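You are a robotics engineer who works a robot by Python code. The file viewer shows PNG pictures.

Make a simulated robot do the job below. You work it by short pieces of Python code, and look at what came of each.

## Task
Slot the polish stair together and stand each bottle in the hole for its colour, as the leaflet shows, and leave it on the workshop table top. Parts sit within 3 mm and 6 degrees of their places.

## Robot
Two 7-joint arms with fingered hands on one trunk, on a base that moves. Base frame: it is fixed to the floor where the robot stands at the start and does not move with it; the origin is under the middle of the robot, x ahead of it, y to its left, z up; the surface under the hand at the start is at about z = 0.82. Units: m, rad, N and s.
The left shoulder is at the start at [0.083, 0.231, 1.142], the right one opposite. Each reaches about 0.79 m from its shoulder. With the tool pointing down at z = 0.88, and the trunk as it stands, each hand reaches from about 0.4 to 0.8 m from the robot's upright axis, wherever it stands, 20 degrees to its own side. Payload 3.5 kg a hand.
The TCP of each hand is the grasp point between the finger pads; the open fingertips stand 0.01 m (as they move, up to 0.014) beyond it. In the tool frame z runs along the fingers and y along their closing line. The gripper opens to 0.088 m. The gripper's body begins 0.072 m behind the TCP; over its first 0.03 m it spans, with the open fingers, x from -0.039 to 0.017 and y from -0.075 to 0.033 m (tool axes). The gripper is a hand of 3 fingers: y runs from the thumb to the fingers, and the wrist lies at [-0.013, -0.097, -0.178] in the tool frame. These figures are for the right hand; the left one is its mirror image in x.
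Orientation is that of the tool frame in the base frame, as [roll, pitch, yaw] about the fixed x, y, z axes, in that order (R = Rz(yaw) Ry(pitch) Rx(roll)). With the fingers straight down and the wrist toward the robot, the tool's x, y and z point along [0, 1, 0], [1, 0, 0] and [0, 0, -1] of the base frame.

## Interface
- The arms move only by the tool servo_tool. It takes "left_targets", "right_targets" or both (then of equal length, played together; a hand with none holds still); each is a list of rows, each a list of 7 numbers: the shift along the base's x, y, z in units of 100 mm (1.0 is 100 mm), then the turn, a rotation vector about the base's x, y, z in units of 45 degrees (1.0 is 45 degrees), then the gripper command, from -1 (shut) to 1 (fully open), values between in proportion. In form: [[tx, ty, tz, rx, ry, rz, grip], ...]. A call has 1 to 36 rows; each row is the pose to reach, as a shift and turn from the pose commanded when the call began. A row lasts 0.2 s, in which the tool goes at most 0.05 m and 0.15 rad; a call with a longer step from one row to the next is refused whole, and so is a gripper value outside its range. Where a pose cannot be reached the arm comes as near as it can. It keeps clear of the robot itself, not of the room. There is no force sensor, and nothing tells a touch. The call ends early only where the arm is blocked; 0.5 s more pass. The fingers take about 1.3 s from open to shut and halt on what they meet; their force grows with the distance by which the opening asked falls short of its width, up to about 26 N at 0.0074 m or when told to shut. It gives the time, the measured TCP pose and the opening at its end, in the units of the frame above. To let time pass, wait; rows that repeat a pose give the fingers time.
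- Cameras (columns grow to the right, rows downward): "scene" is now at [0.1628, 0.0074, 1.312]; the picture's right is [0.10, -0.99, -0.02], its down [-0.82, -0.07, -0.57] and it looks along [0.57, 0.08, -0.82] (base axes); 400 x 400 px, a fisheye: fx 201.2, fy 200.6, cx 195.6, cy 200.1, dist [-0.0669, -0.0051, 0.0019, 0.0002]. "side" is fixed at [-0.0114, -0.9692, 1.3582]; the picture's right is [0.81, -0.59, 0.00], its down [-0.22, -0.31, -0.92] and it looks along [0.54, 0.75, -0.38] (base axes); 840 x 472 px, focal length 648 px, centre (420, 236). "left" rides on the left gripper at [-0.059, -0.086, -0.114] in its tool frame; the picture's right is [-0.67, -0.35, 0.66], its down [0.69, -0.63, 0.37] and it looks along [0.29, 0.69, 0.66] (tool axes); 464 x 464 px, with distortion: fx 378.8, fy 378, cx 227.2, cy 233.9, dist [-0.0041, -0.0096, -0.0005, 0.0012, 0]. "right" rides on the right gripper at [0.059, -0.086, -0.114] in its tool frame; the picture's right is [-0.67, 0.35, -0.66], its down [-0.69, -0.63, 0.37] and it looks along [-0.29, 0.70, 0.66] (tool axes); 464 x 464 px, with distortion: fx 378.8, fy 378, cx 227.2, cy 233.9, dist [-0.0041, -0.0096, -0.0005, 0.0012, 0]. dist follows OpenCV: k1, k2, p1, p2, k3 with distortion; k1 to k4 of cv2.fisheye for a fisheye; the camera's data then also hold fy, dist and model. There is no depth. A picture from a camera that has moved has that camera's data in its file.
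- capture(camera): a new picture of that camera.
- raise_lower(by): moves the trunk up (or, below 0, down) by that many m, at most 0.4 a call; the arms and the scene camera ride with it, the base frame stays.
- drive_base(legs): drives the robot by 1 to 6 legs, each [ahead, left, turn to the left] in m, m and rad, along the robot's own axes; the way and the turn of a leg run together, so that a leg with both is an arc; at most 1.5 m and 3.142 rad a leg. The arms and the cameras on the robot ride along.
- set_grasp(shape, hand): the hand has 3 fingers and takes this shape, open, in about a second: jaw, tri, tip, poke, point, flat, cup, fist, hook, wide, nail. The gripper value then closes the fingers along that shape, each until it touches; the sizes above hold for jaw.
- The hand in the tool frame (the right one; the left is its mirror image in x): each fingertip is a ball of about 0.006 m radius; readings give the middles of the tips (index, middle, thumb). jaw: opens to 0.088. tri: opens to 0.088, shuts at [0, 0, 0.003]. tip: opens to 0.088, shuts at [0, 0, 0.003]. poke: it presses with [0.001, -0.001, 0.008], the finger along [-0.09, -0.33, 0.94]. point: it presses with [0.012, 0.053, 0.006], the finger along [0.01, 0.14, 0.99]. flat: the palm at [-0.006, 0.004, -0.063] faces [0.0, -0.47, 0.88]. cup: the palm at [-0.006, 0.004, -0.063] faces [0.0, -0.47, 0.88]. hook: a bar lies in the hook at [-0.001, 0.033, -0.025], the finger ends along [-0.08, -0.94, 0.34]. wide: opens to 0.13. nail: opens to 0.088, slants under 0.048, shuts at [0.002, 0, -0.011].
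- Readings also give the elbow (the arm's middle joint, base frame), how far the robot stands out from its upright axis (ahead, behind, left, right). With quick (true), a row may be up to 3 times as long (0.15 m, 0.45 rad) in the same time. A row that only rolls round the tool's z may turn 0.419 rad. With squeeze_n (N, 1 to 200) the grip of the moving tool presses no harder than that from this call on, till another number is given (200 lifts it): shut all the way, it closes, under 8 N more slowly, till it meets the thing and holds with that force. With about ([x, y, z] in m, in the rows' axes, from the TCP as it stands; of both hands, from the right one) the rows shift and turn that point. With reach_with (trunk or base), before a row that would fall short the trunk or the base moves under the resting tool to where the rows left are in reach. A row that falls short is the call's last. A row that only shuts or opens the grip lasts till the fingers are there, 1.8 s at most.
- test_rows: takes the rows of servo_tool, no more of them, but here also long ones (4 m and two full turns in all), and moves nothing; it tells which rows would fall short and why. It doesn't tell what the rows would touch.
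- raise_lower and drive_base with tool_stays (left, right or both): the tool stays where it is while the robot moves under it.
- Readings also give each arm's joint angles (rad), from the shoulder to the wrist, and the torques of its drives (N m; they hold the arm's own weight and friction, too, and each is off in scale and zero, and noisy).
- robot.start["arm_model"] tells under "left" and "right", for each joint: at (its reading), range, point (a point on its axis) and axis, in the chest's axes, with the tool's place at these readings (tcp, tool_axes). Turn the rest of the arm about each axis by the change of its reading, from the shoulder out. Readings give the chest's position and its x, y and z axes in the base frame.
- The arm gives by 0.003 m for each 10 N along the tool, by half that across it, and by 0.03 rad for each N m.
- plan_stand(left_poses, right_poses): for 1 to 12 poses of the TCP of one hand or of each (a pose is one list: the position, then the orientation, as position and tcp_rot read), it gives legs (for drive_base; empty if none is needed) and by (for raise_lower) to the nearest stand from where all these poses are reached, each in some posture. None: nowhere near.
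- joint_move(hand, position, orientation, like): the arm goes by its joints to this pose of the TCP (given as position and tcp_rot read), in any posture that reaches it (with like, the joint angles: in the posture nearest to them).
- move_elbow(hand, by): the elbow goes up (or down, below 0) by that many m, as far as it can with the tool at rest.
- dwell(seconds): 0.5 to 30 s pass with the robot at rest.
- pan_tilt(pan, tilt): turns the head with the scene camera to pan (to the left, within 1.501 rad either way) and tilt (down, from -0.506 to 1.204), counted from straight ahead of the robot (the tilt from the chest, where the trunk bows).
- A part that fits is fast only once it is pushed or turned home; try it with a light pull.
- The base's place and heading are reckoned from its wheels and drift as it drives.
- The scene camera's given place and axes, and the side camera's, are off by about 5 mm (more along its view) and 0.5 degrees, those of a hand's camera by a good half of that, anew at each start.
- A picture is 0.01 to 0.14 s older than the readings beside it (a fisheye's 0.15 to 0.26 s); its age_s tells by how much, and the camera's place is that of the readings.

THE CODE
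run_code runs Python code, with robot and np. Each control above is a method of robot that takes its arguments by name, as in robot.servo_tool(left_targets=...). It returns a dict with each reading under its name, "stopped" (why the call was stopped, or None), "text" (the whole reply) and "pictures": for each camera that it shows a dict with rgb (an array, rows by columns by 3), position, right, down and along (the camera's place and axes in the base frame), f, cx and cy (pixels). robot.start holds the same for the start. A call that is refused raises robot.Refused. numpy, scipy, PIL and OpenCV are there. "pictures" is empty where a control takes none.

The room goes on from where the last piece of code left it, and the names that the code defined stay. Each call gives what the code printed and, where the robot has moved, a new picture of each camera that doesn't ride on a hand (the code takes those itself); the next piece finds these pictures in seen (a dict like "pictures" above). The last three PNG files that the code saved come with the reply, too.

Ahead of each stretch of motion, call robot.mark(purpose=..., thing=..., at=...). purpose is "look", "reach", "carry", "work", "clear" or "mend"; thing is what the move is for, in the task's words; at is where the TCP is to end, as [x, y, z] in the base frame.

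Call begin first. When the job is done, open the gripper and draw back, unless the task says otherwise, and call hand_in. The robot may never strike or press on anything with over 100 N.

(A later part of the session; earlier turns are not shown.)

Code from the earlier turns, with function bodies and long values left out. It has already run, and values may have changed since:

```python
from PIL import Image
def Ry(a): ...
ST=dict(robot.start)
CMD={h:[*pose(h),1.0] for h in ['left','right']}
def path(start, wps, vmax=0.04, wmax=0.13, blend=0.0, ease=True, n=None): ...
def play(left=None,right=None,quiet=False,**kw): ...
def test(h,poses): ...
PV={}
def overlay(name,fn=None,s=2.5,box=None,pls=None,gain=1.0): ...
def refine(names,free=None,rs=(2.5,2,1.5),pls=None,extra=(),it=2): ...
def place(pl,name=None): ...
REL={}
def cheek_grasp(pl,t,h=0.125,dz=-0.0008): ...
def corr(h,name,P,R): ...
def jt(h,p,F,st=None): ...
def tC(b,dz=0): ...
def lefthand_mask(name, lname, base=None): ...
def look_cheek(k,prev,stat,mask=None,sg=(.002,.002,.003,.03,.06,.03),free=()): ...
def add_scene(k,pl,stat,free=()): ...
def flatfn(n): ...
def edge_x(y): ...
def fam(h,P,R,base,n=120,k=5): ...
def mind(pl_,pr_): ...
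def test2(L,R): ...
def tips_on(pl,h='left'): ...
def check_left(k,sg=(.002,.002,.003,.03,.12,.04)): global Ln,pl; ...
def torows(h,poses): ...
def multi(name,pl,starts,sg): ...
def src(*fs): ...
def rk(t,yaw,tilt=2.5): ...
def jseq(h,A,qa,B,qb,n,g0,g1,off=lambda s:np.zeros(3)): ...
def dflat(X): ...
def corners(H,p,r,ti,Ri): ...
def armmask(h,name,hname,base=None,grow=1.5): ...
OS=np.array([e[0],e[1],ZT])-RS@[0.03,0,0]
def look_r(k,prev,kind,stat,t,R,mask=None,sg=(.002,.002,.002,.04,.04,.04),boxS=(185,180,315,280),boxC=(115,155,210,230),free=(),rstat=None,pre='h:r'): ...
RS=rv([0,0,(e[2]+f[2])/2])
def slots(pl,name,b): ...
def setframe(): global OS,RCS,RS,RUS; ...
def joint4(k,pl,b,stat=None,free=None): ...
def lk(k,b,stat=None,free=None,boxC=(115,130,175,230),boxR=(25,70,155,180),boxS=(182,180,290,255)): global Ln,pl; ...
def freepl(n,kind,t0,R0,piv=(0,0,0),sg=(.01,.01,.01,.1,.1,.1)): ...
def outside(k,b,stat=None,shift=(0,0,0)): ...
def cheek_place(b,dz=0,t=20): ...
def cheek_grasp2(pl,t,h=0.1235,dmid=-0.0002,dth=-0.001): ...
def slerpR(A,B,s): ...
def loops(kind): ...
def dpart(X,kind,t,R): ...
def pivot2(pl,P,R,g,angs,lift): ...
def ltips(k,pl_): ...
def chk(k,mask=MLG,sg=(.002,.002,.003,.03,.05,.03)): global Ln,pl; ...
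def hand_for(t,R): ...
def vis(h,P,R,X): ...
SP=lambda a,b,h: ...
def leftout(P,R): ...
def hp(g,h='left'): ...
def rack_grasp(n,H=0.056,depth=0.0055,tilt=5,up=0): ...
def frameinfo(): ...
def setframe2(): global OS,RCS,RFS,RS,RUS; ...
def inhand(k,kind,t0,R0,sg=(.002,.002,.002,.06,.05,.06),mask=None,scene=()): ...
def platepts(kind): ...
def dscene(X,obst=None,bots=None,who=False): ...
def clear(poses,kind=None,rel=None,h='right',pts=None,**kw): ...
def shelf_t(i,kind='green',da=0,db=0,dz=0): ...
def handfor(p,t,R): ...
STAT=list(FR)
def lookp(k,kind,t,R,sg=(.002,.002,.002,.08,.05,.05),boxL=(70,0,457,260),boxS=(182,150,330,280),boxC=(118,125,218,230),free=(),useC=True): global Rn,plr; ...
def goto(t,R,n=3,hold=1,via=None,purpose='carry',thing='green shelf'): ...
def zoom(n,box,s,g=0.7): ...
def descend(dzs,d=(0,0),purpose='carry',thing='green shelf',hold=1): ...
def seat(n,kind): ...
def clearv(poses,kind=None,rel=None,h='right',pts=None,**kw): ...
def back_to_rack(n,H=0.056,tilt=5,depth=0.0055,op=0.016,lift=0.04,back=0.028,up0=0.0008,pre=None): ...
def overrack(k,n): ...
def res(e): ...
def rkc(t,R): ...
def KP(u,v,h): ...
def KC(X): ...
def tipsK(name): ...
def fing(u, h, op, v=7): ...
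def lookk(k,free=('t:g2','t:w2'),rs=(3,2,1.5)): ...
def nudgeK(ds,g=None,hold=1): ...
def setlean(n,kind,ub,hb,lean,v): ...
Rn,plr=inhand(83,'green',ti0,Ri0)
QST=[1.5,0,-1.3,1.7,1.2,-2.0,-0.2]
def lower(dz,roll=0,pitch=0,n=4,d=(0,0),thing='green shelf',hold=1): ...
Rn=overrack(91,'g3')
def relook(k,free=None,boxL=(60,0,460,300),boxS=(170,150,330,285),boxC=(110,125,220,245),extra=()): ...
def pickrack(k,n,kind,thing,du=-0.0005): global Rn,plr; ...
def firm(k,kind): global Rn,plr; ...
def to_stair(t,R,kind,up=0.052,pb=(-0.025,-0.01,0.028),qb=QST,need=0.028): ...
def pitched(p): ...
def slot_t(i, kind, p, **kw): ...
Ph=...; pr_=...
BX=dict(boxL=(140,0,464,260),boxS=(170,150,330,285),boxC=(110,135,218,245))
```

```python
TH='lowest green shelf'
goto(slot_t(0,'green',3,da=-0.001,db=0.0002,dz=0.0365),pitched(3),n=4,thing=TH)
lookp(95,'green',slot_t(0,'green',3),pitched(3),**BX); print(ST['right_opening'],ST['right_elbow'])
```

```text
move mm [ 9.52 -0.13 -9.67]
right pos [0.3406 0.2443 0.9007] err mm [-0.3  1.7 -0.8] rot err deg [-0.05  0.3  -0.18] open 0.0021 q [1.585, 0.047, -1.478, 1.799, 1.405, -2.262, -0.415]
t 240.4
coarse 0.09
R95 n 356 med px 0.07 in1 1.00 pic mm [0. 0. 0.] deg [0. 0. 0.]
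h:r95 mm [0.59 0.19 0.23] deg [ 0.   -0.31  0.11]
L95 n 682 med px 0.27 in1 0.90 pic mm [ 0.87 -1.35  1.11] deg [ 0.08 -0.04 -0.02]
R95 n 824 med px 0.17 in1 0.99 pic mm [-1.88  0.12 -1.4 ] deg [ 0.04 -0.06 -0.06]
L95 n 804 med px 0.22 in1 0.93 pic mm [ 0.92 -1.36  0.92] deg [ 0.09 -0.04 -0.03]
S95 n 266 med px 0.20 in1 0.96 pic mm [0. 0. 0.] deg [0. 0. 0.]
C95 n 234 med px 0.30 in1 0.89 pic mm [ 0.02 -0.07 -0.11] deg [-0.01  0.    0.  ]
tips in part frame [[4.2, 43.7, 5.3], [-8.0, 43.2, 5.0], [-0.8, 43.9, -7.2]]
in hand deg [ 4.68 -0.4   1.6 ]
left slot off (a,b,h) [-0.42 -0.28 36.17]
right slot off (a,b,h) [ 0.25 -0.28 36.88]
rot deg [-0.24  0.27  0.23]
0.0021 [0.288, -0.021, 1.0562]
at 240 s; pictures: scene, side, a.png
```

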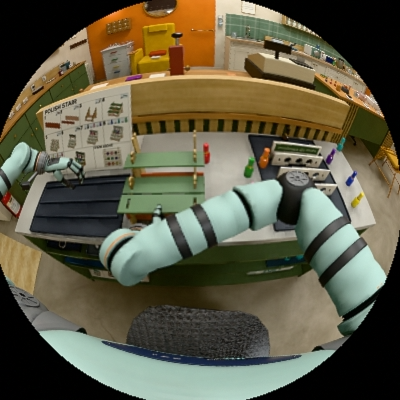

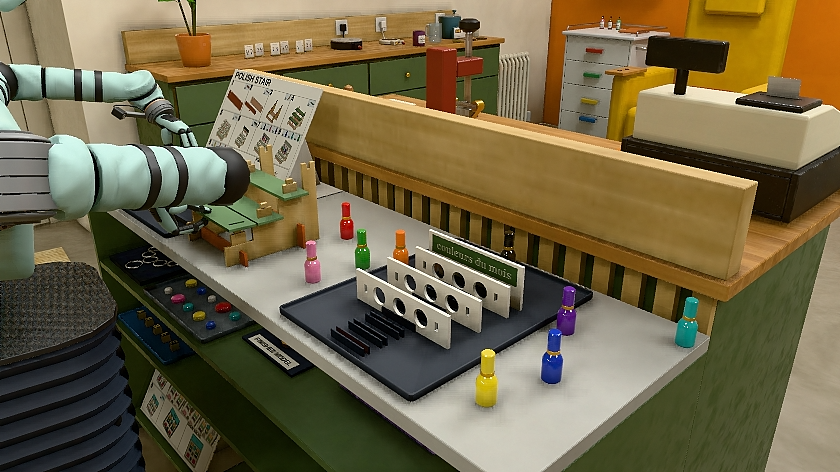

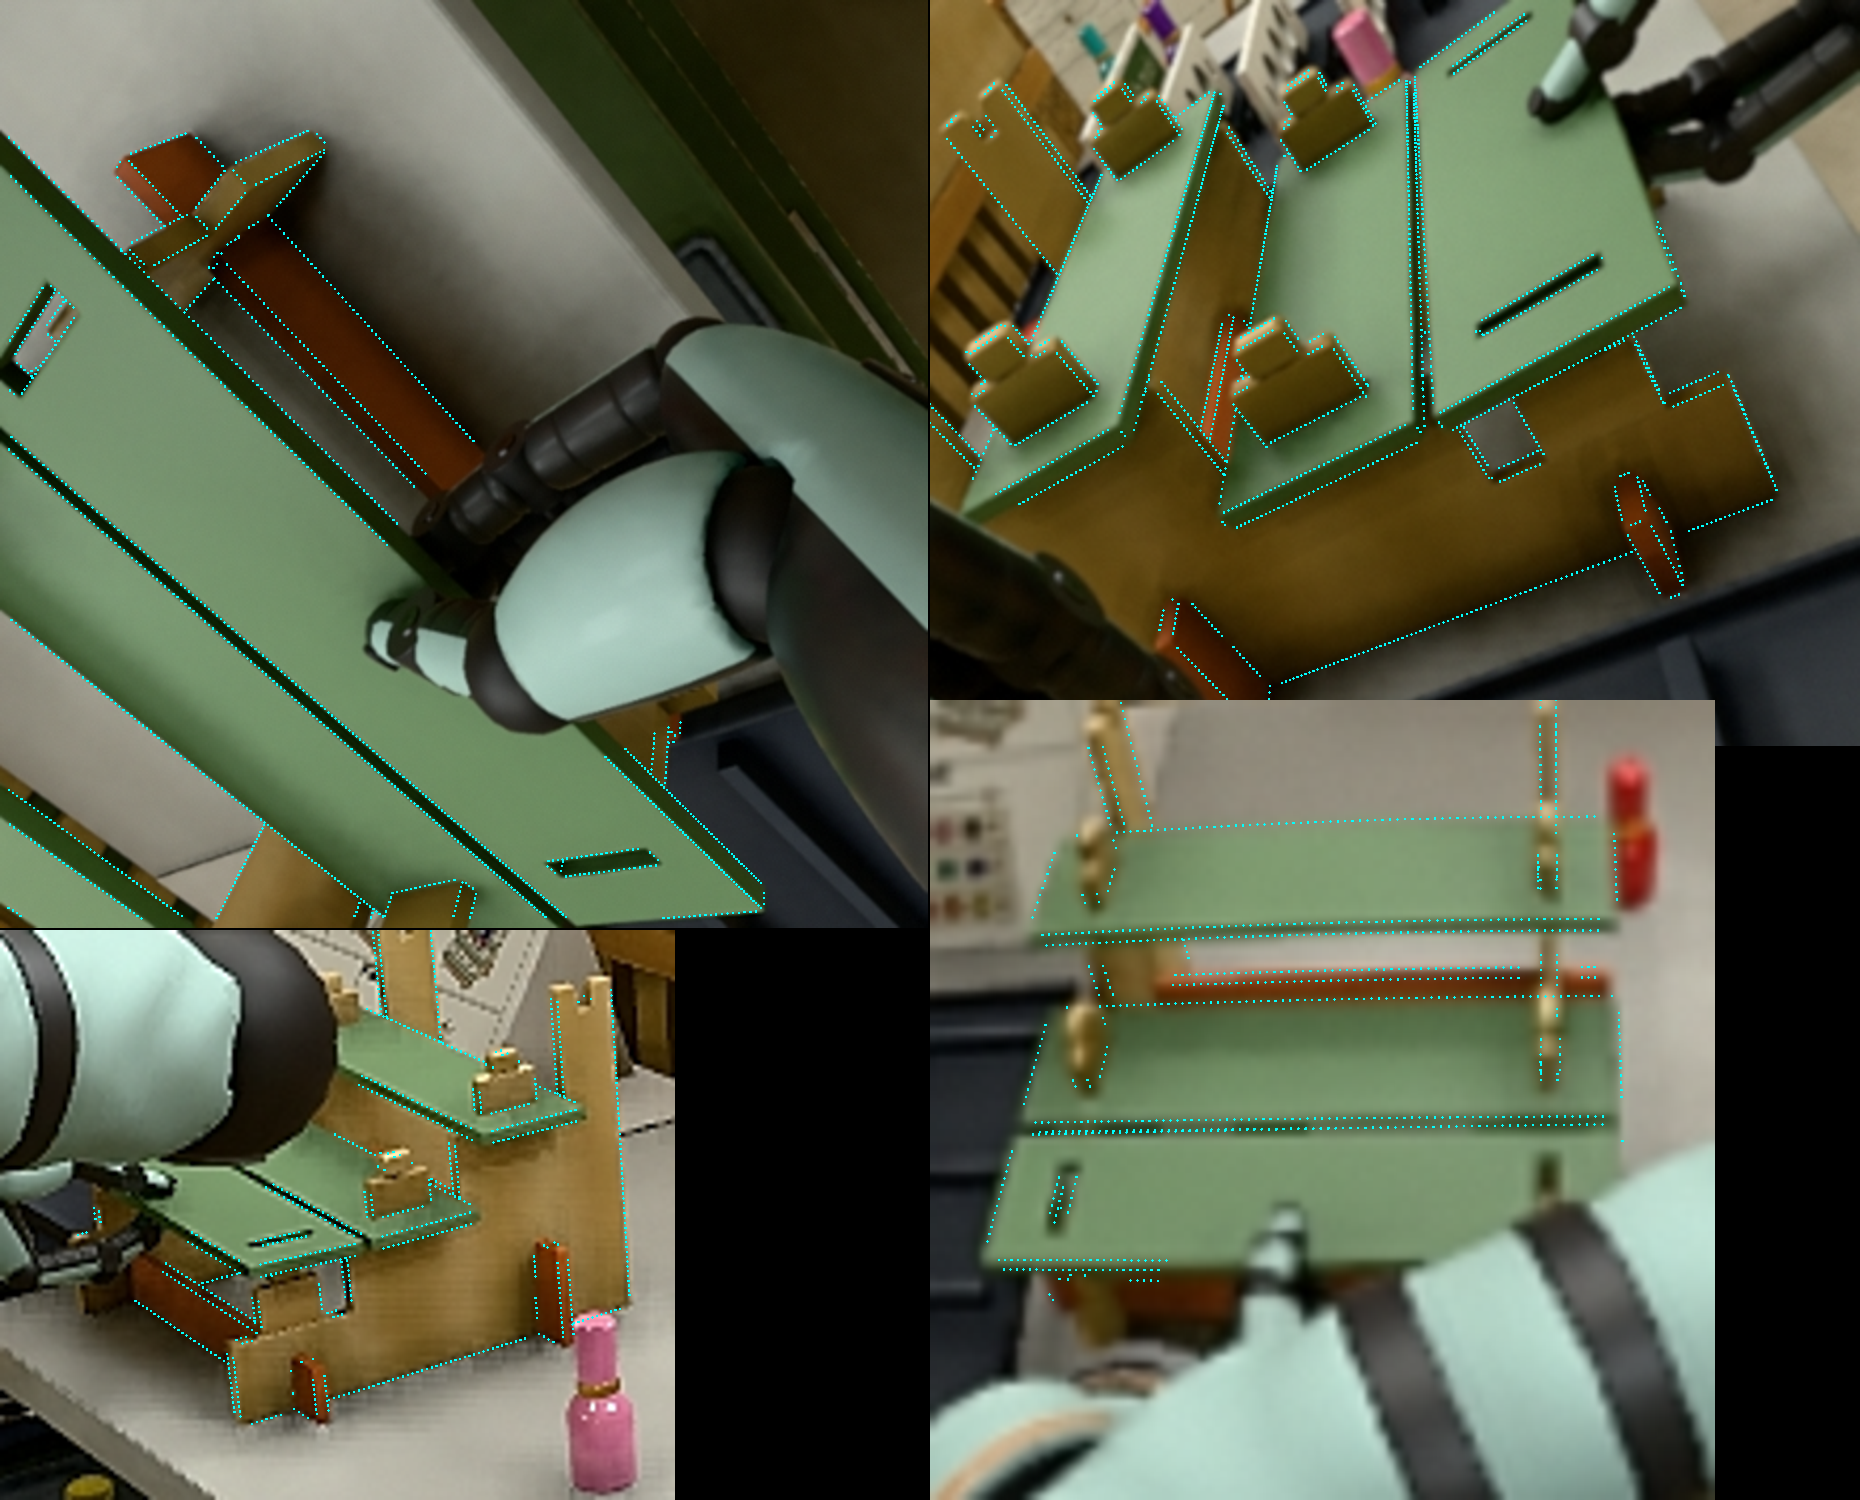

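```python
descend([2,4.5,7.5,10.5,13,15.5,18],d=(0.2,0.5),thing=TH)
lookp(96,'green',slot_t(0,'green',3),pitched(3),**BX); print(ST['right_opening'],ST['right_elbow'])
```

```text
right pos [0.3407 0.2428 0.8838] err mm [-0.3 -0.3  0.3] rot err deg [ 0.01  0.25 -0.01] open 0.0003 q [1.555, 0.038, -1.51, 1.777, 1.346, -2.22, -0.435]
t 242.2
coarse 0.27
R96 n 340 med px 0.15 in1 0.96 pic mm [0. 0. 0.] deg [0. 0. 0.]
h:r96 mm [-0.61 -0.03  0.21] deg [-0.27  0.32  3.6 ]
L96 n 687 med px 0.30 in1 0.89 pic mm [ 0.07 -0.4   0.25] deg [ 0.09 -0.2   0.13]
R96 n 670 med px 0.27 in1 0.94 pic mm [-0.79  0.59 -0.88] deg [ 0.24 -0.    0.07]
L96 n 791 med px 0.27 in1 0.91 pic mm [ 0.19 -0.54 -0.07] deg [ 0.13 -0.17  0.09]
S96 n 257 med px 0.29 in1 0.95 pic mm [0. 0. 0.] deg [0. 0. 0.]
C96 n 246 med px 0.31 in1 0.84 pic mm [-0.37  0.1  -0.38] deg [0.   0.06 0.03]
tips in part frame [[4.5, 43.7, 5.9], [-10.6, 43.9, 5.8], [0.7, 43.3, -6.0]]
in hand deg [4.41 0.12 5.17]
left slot off (a,b,h) [ 1.36 -0.27 24.12]
right slot off (a,b,h) [-0.52  0.06 13.78]
rot deg [ 3.49  0.43 -0.62]
0.0003 [0.2856, -0.0209, 1.0482]
at 242 s; pictures: scene, side, a.png
```

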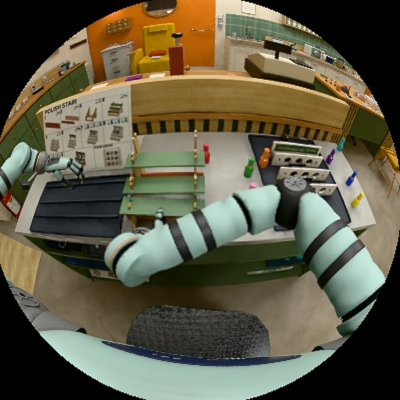

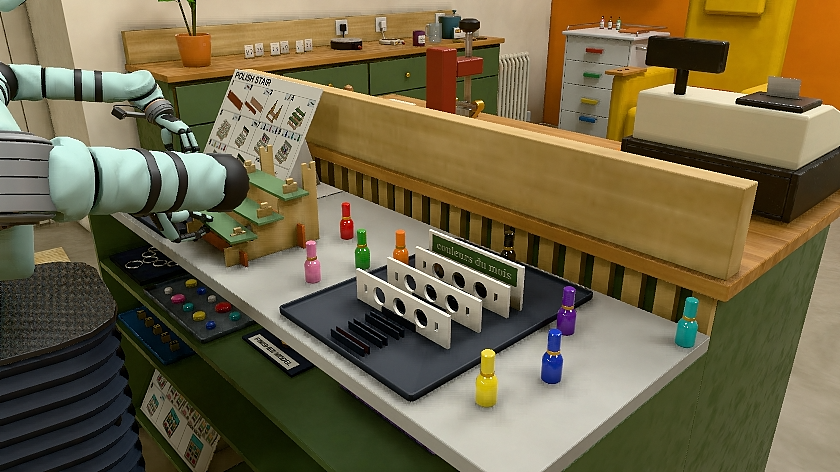

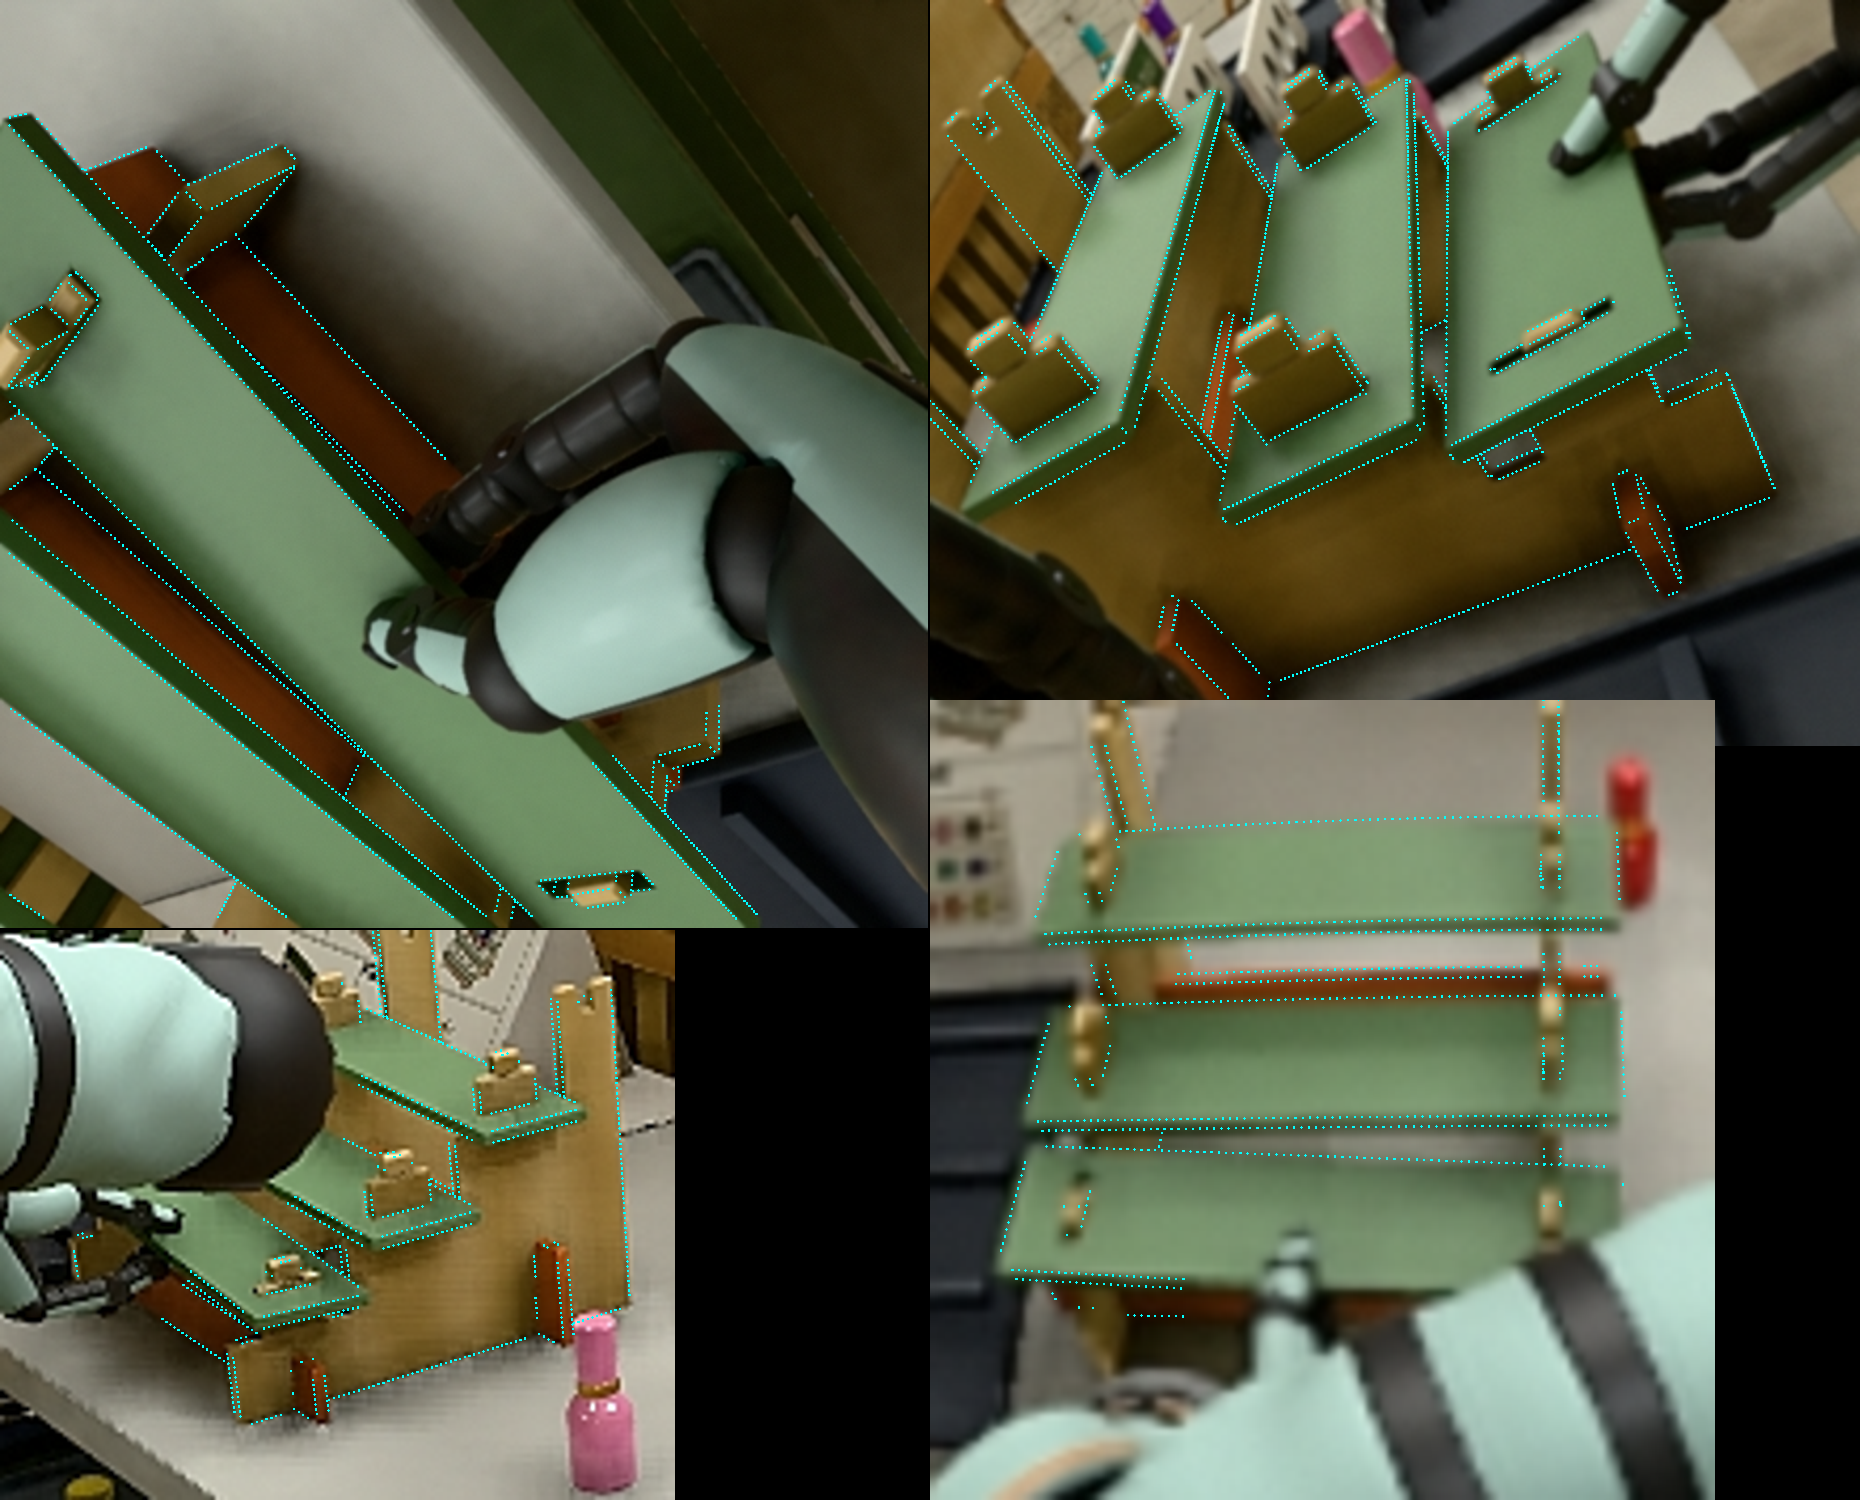

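```python
import copy
PV0=copy.deepcopy(PV)
ns=['R96','L96','S96','C96']
PV['pic:L96'][:]=PV['pic:L95']
refine(ns,free=lambda n:n in[plr,'pic:R96','pic:C96','pic:L96']+STAT,rs=(2.5,2,1.5)); frameinfo()
t_,R_=place(plr,'R96'); print([((t_+R_@[x,0.028,0]-OS)@RS*1e3).round(1).tolist() for x in(-.085,.085)])
im=Image.new('RGB',(1860,1500))
im.paste(zoom('L96',(325,90,390,145),14,0.7),(0,0)); im.paste(overlay('L96',s=14,box=(325,90,390,145)),(930,0))
im.paste(zoom('R96',(260,420,340,464),11.5,0.7),(0,780)); im.paste(overlay('R96',s=11.5,box=(260,420,340,464)),(930,780)); im.save('a.png')
im=Image.new('RGB',(1860,760)); im.paste(zoom('L95',(120,0,464,280),2.7,0.7),(0,0)); im.paste(zoom('L96',(120,0,464,280),2.7,0.7),(930,0)); im.save('b.png')
```

```text
R96 n 838 med px 0.15 in1 0.99 pic mm [-1.42  1.82 -1.09] deg [-0.   -0.09 -0.04]
L96 n 789 med px 0.21 in1 0.94 pic mm [ 0.87 -1.38  1.2 ] deg [ 0.08  0.01 -0.14]
S96 n 261 med px 0.21 in1 0.95 pic mm [0. 0. 0.] deg [0. 0. 0.]
C96 n 249 med px 0.30 in1 0.86 pic mm [ 0.05 -0.11 -0.43] deg [-0.01  0.   -0.03]
s:cL posts (a,b) err mm [[0.6, -0.1, -0.2], [0.5, -1.2, -0.1], [0.5, -2.1, -0.0], [0.4, -2.9, 0.0]]
s:cR posts (a,b) err mm [[-0.1, -0.4, -0.6], [-0.2, -1.1, -0.4], [-0.3, -1.8, -0.3], [-0.4, -2.4, -0.1]]
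[[31.9, 84.6, 67.5], [30.1, -85.0, 56.9]]
at 242 s; pictures: a.png, b.png
```

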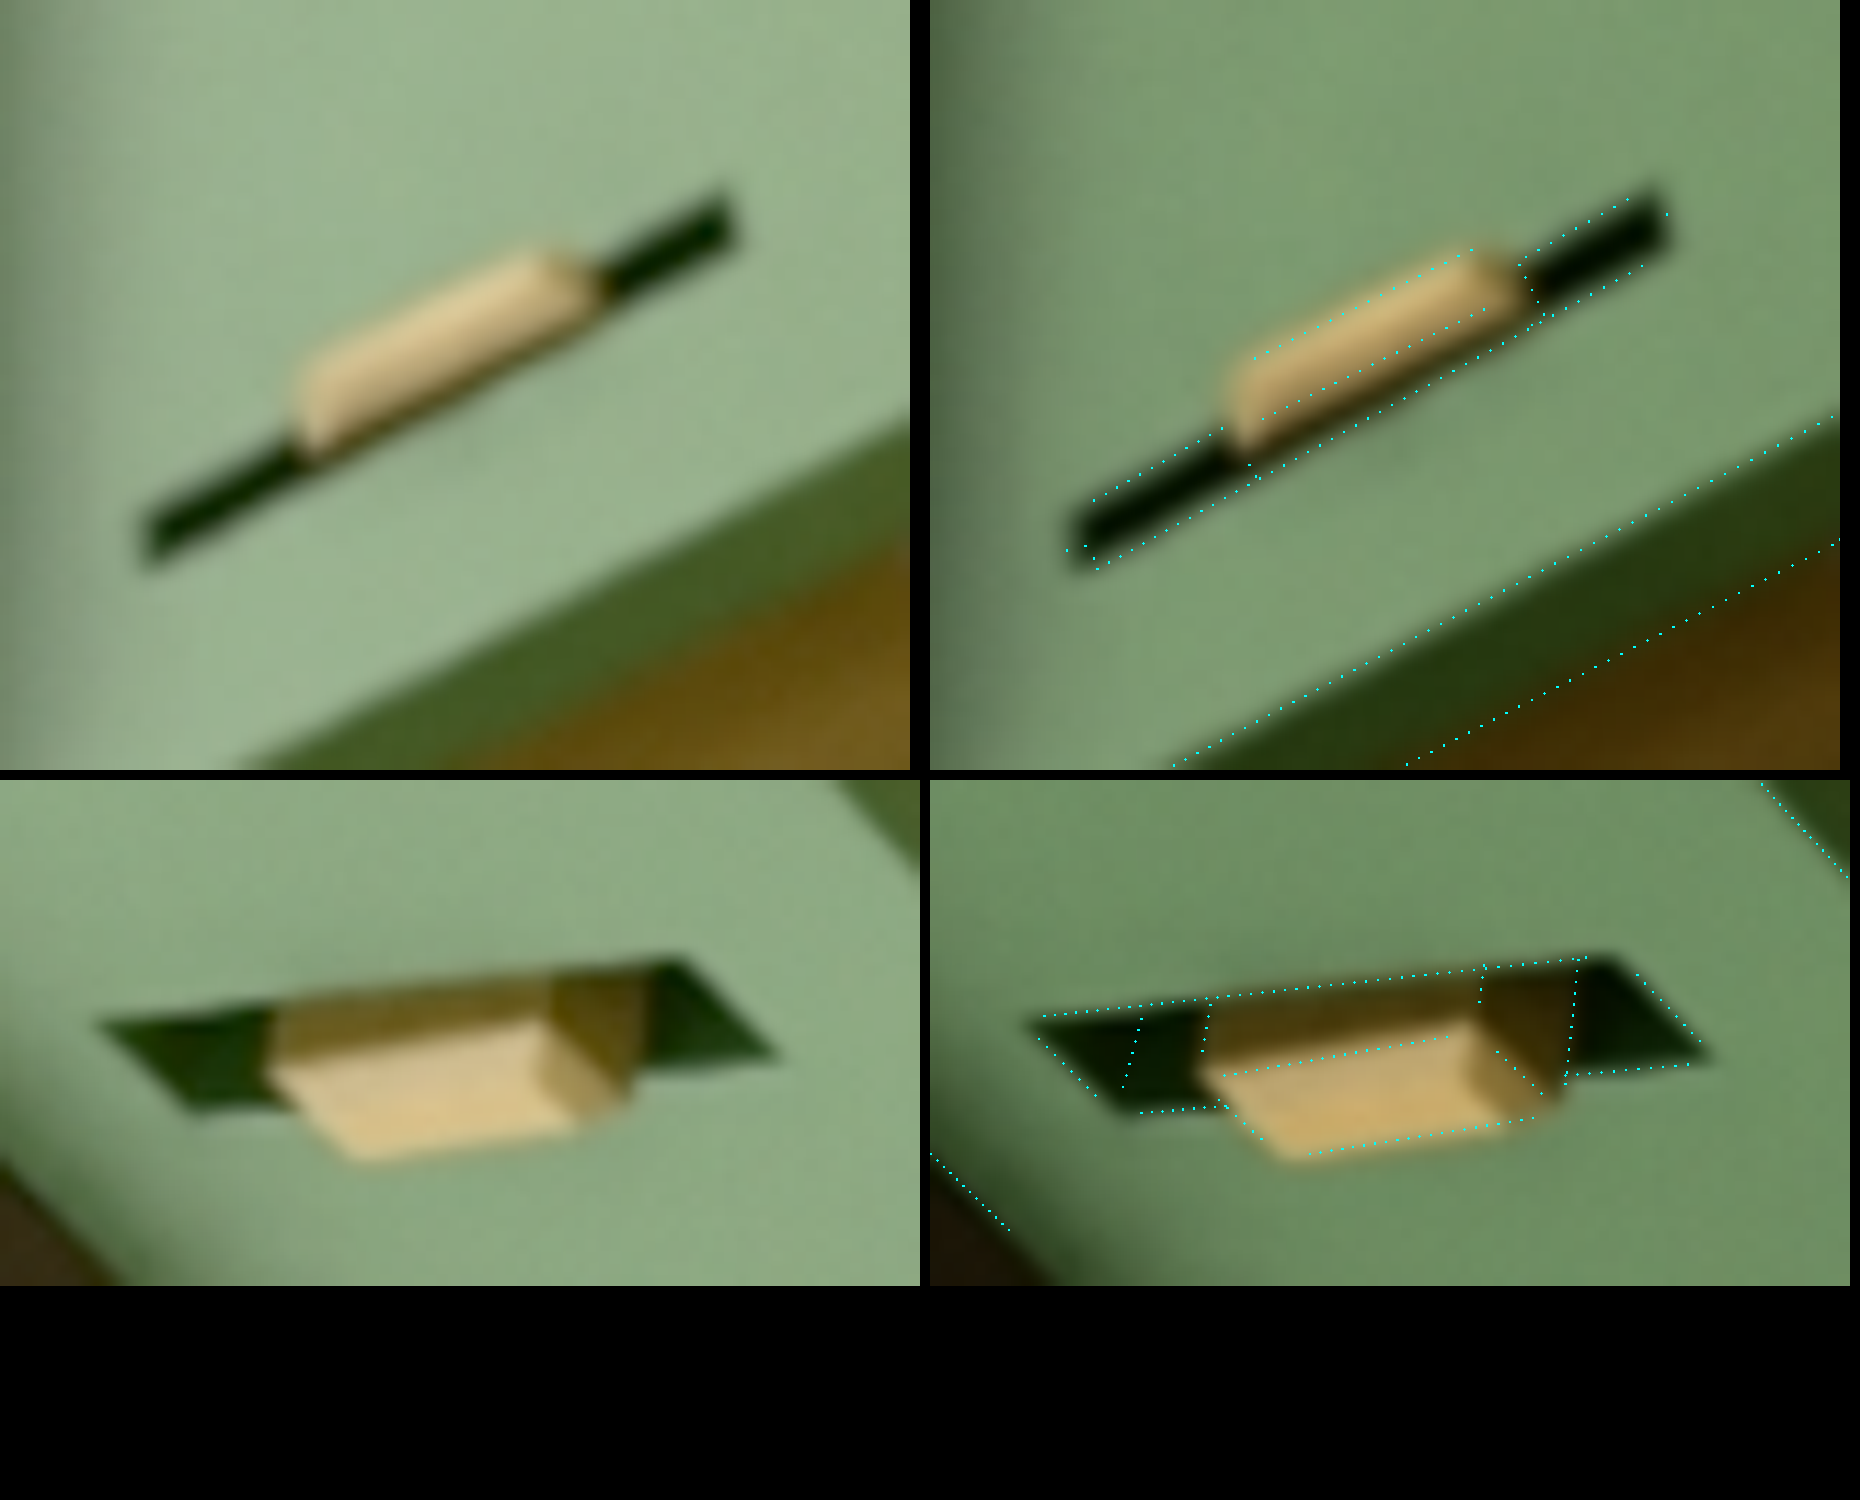

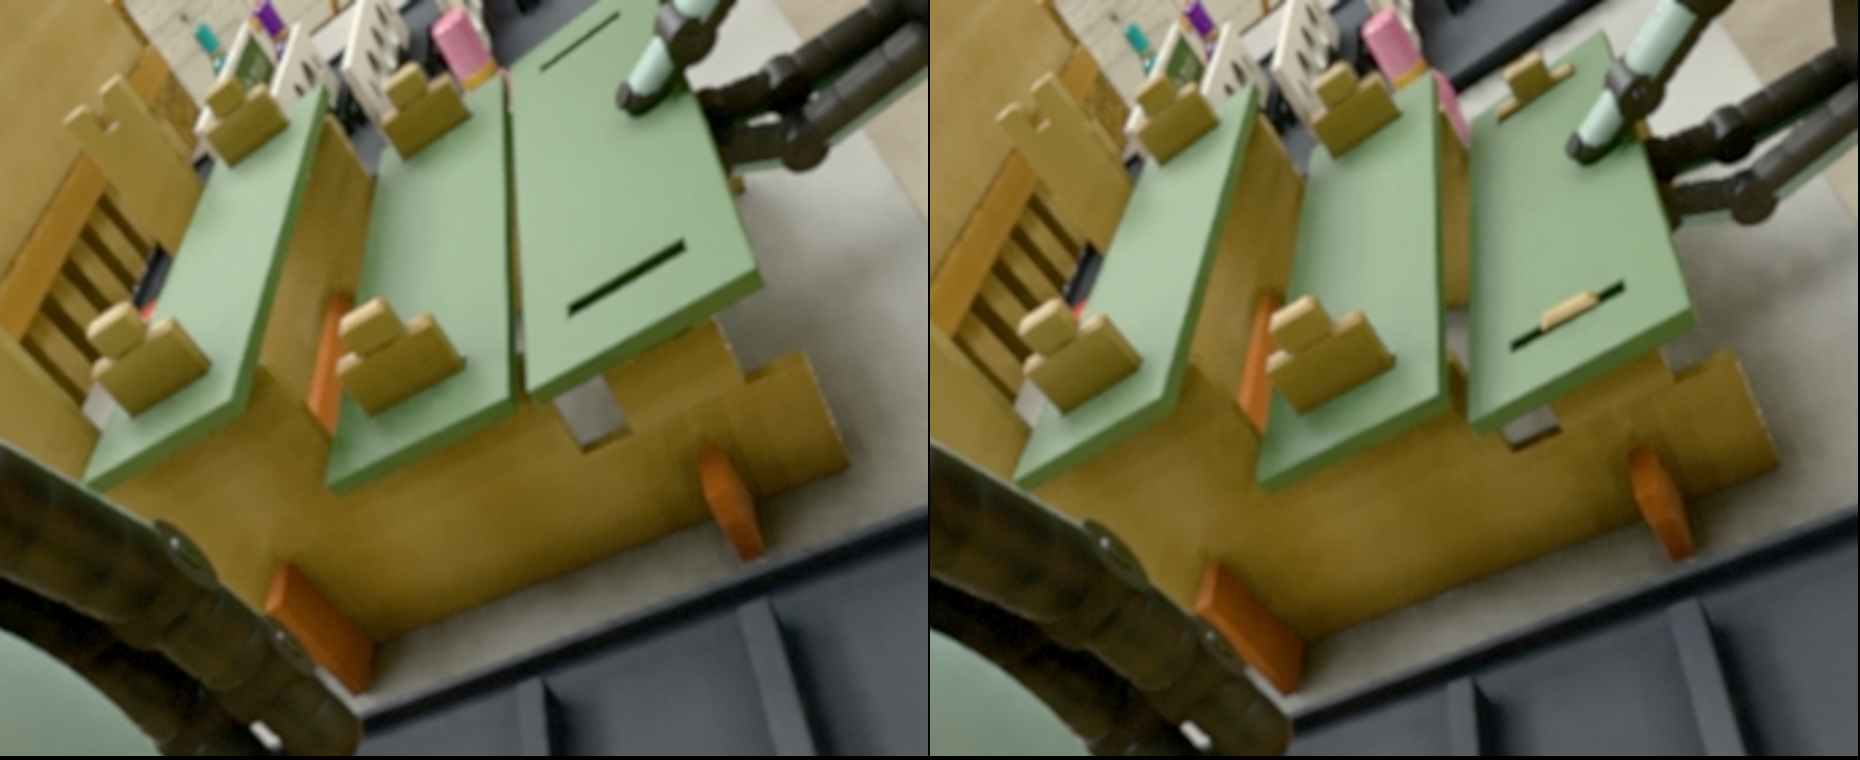

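```python
lower(9,roll=-2.5,n=5,d=(-0.6,0.7),thing=TH)
lookp(97,'green',slot_t(0,'green',3),pitched(3),free=STAT,**BX); print(ST['right_opening'],ST['right_elbow']); frameinfo()
```

```text
right pos [0.3395 0.2433 0.8743] err mm [-0.8 -0.4 -0.2] rot err deg [ 0.07  0.09 -0.01] open 0.0002 q [1.553, 0.014, -1.536, 1.744, 1.363, -2.239, -0.435]
t 243.8
coarse 0.29
R97 n 336 med px 0.19 in1 0.97 pic mm [0. 0. 0.] deg [0. 0. 0.]
h:r97 mm [-0.35  0.41  0.44] deg [ 2.56  0.12 -0.41]
L97 n 690 med px 0.28 in1 0.90 pic mm [ 0.64 -2.14  1.52] deg [ 0.12  0.01 -0.16]
R97 n 396 med px 0.19 in1 0.94 pic mm [ 0.68  1.39 -1.02] deg [-0.08 -0.08  0.05]
L97 n 769 med px 0.26 in1 0.89 pic mm [ 0.23 -0.63  0.25] deg [ 0.11 -0.06 -0.02]
S97 n 265 med px 0.24 in1 0.91 pic mm [0. 0. 0.] deg [0. 0. 0.]
C97 n 249 med px 0.25 in1 0.85 pic mm [-0.16 -0.06 -0.37] deg [-0.01  0.03 -0.  ]
tips in part frame [[5.4, 45.9, 4.0], [-10.7, 46.5, 3.5], [0.2, 45.8, -8.5]]
in hand deg [7.77 0.12 4.77]
left slot off (a,b,h) [0.61 2.53 8.81]
right slot off (a,b,h) [-0.77  2.54  7.67]
rot deg [ 0.37 -2.79 -0.48]
0.0002 [0.2813, -0.0163, 1.0463]
s:cL posts (a,b) err mm [[0.4, 1.0, -0.3], [0.3, 0.7, -0.1], [0.3, 0.6, 0.0], [0.2, 0.4, 0.1]]
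s:cR posts (a,b) err mm [[-0.1, 1.4, -0.3], [-0.1, 0.7, -0.3], [-0.1, 0.1, -0.3], [-0.1, -0.4, -0.3]]
at 244 s; pictures: scene, side, a.png
```

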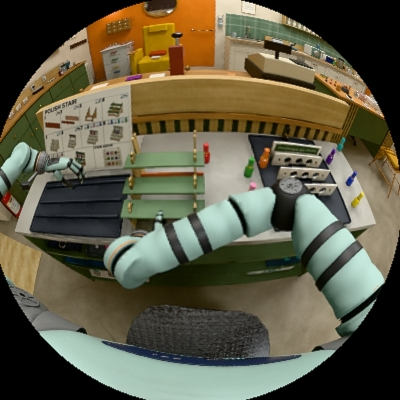

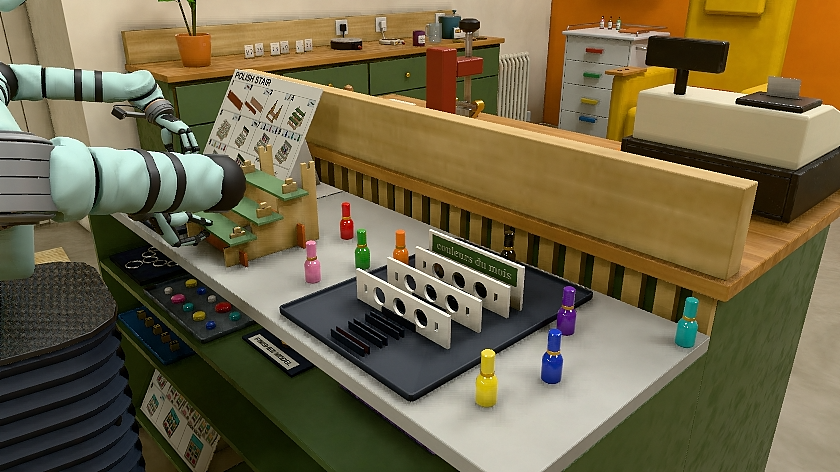

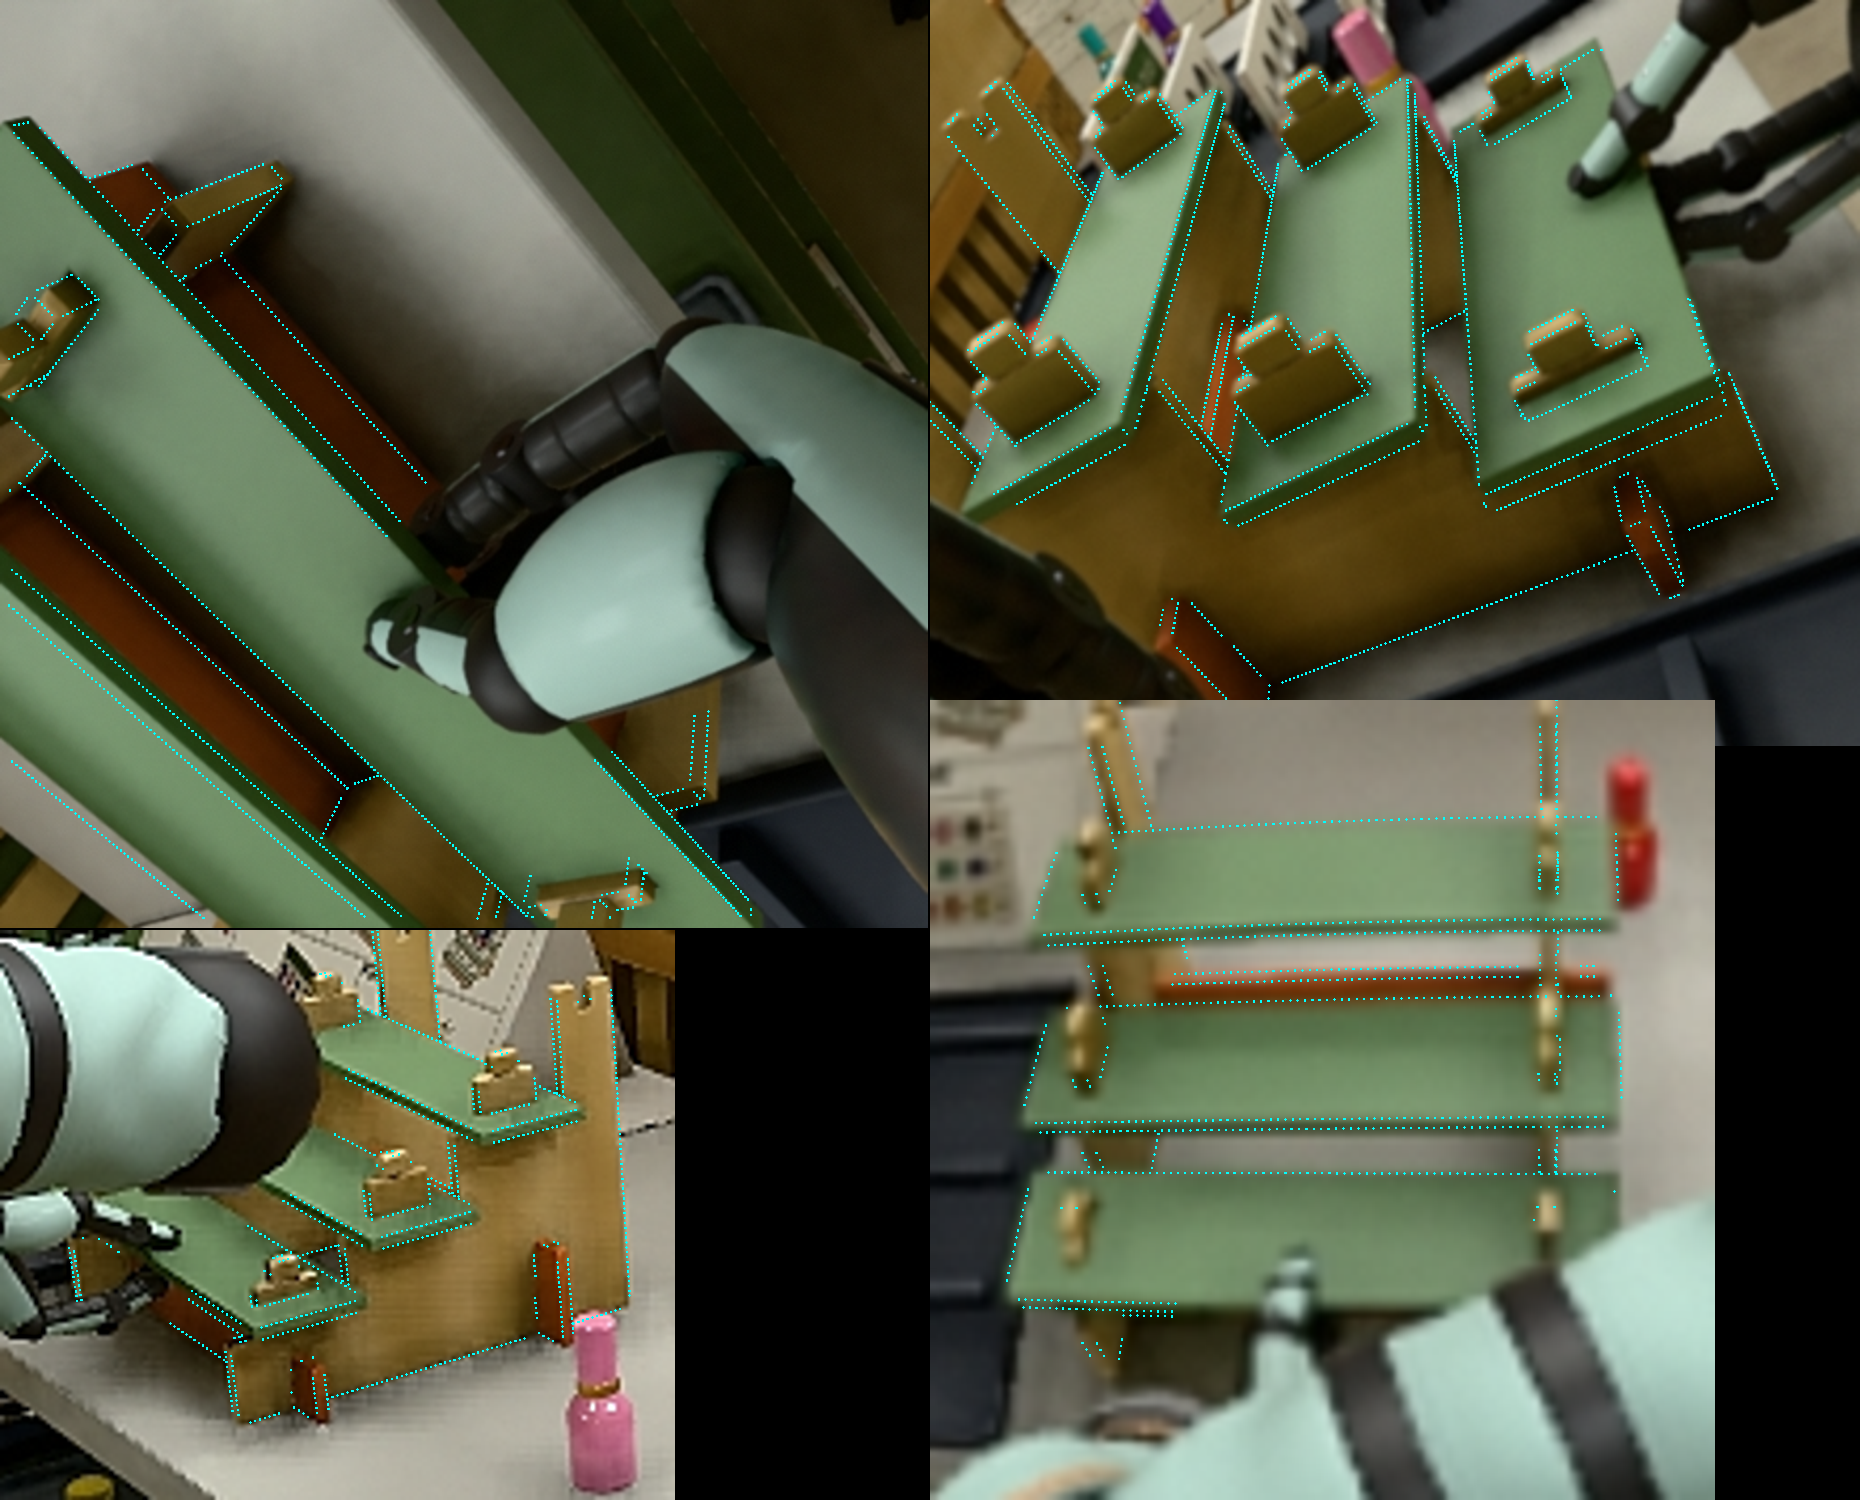

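```python
for k_ in STAT:
    if k_ in PV0: PV[k_][:]=PV0[k_]
PV['h:r96'][:]=PV0['h:r96']; plr='h:r96'
lower(9.4,roll=-0.5,n=4,d=(0,0),thing=TH)
lookp(98,'green',shelf_t(0),RFS,**BX); print(ST['right_opening'],ST['right_elbow'],ST['right_fingertips'])
```

```text
right pos [0.3394 0.2441 0.8647] err mm [-0.9  0.4 -0.4] rot err deg [0.05 0.09 0.05] open 0.0005 q [1.539, 0.002, -1.557, 1.721, 1.337, -2.222, -0.443]
t 244.9
coarse 0.35
R98 n 330 med px 0.10 in1 0.96 pic mm [0. 0. 0.] deg [0. 0. 0.]
h:r98 mm [2.12 2.19 2.95] deg [ 4.24 -0.14 -1.35]
L98 n 707 med px 0.28 in1 0.90 pic mm [-0.   -1.3   0.58] deg [ 0.18 -0.13  0.07]
R98 n 522 med px 0.17 in1 0.92 pic mm [-1.85  0.83 -0.66] deg [ 0.09 -0.07 -0.05]
L98 n 808 med px 0.27 in1 0.92 pic mm [ 0.02 -1.32  0.71] deg [ 0.18 -0.12  0.05]
S98 n 267 med px 0.25 in1 0.94 pic mm [0. 0. 0.] deg [0. 0. 0.]
C98 n 251 med px 0.28 in1 0.86 pic mm [ 0.21  0.13 -0.46] deg [ 0.   -0.01  0.  ]
tips in part frame [[3.0, 45.7, 3.8], [-9.9, 45.0, 4.1], [-1.5, 44.8, -7.2]]
in hand deg [ 8.02 -0.1   3.64]
left slot off (a,b,h) [ 0.24 -1.02 -1.01]
right slot off (a,b,h) [-0.77 -0.99  2.22]
rot deg [-1.09 -0.18 -0.34]
0.0005 [0.2805, -0.0139, 1.0385] [[0.0054, 0.0049, 0.0026], [-0.0075, 0.0043, 0.0032], [0.0016, -0.0064, 0.0019]]
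at 245 s; pictures: scene, side, a.png
```

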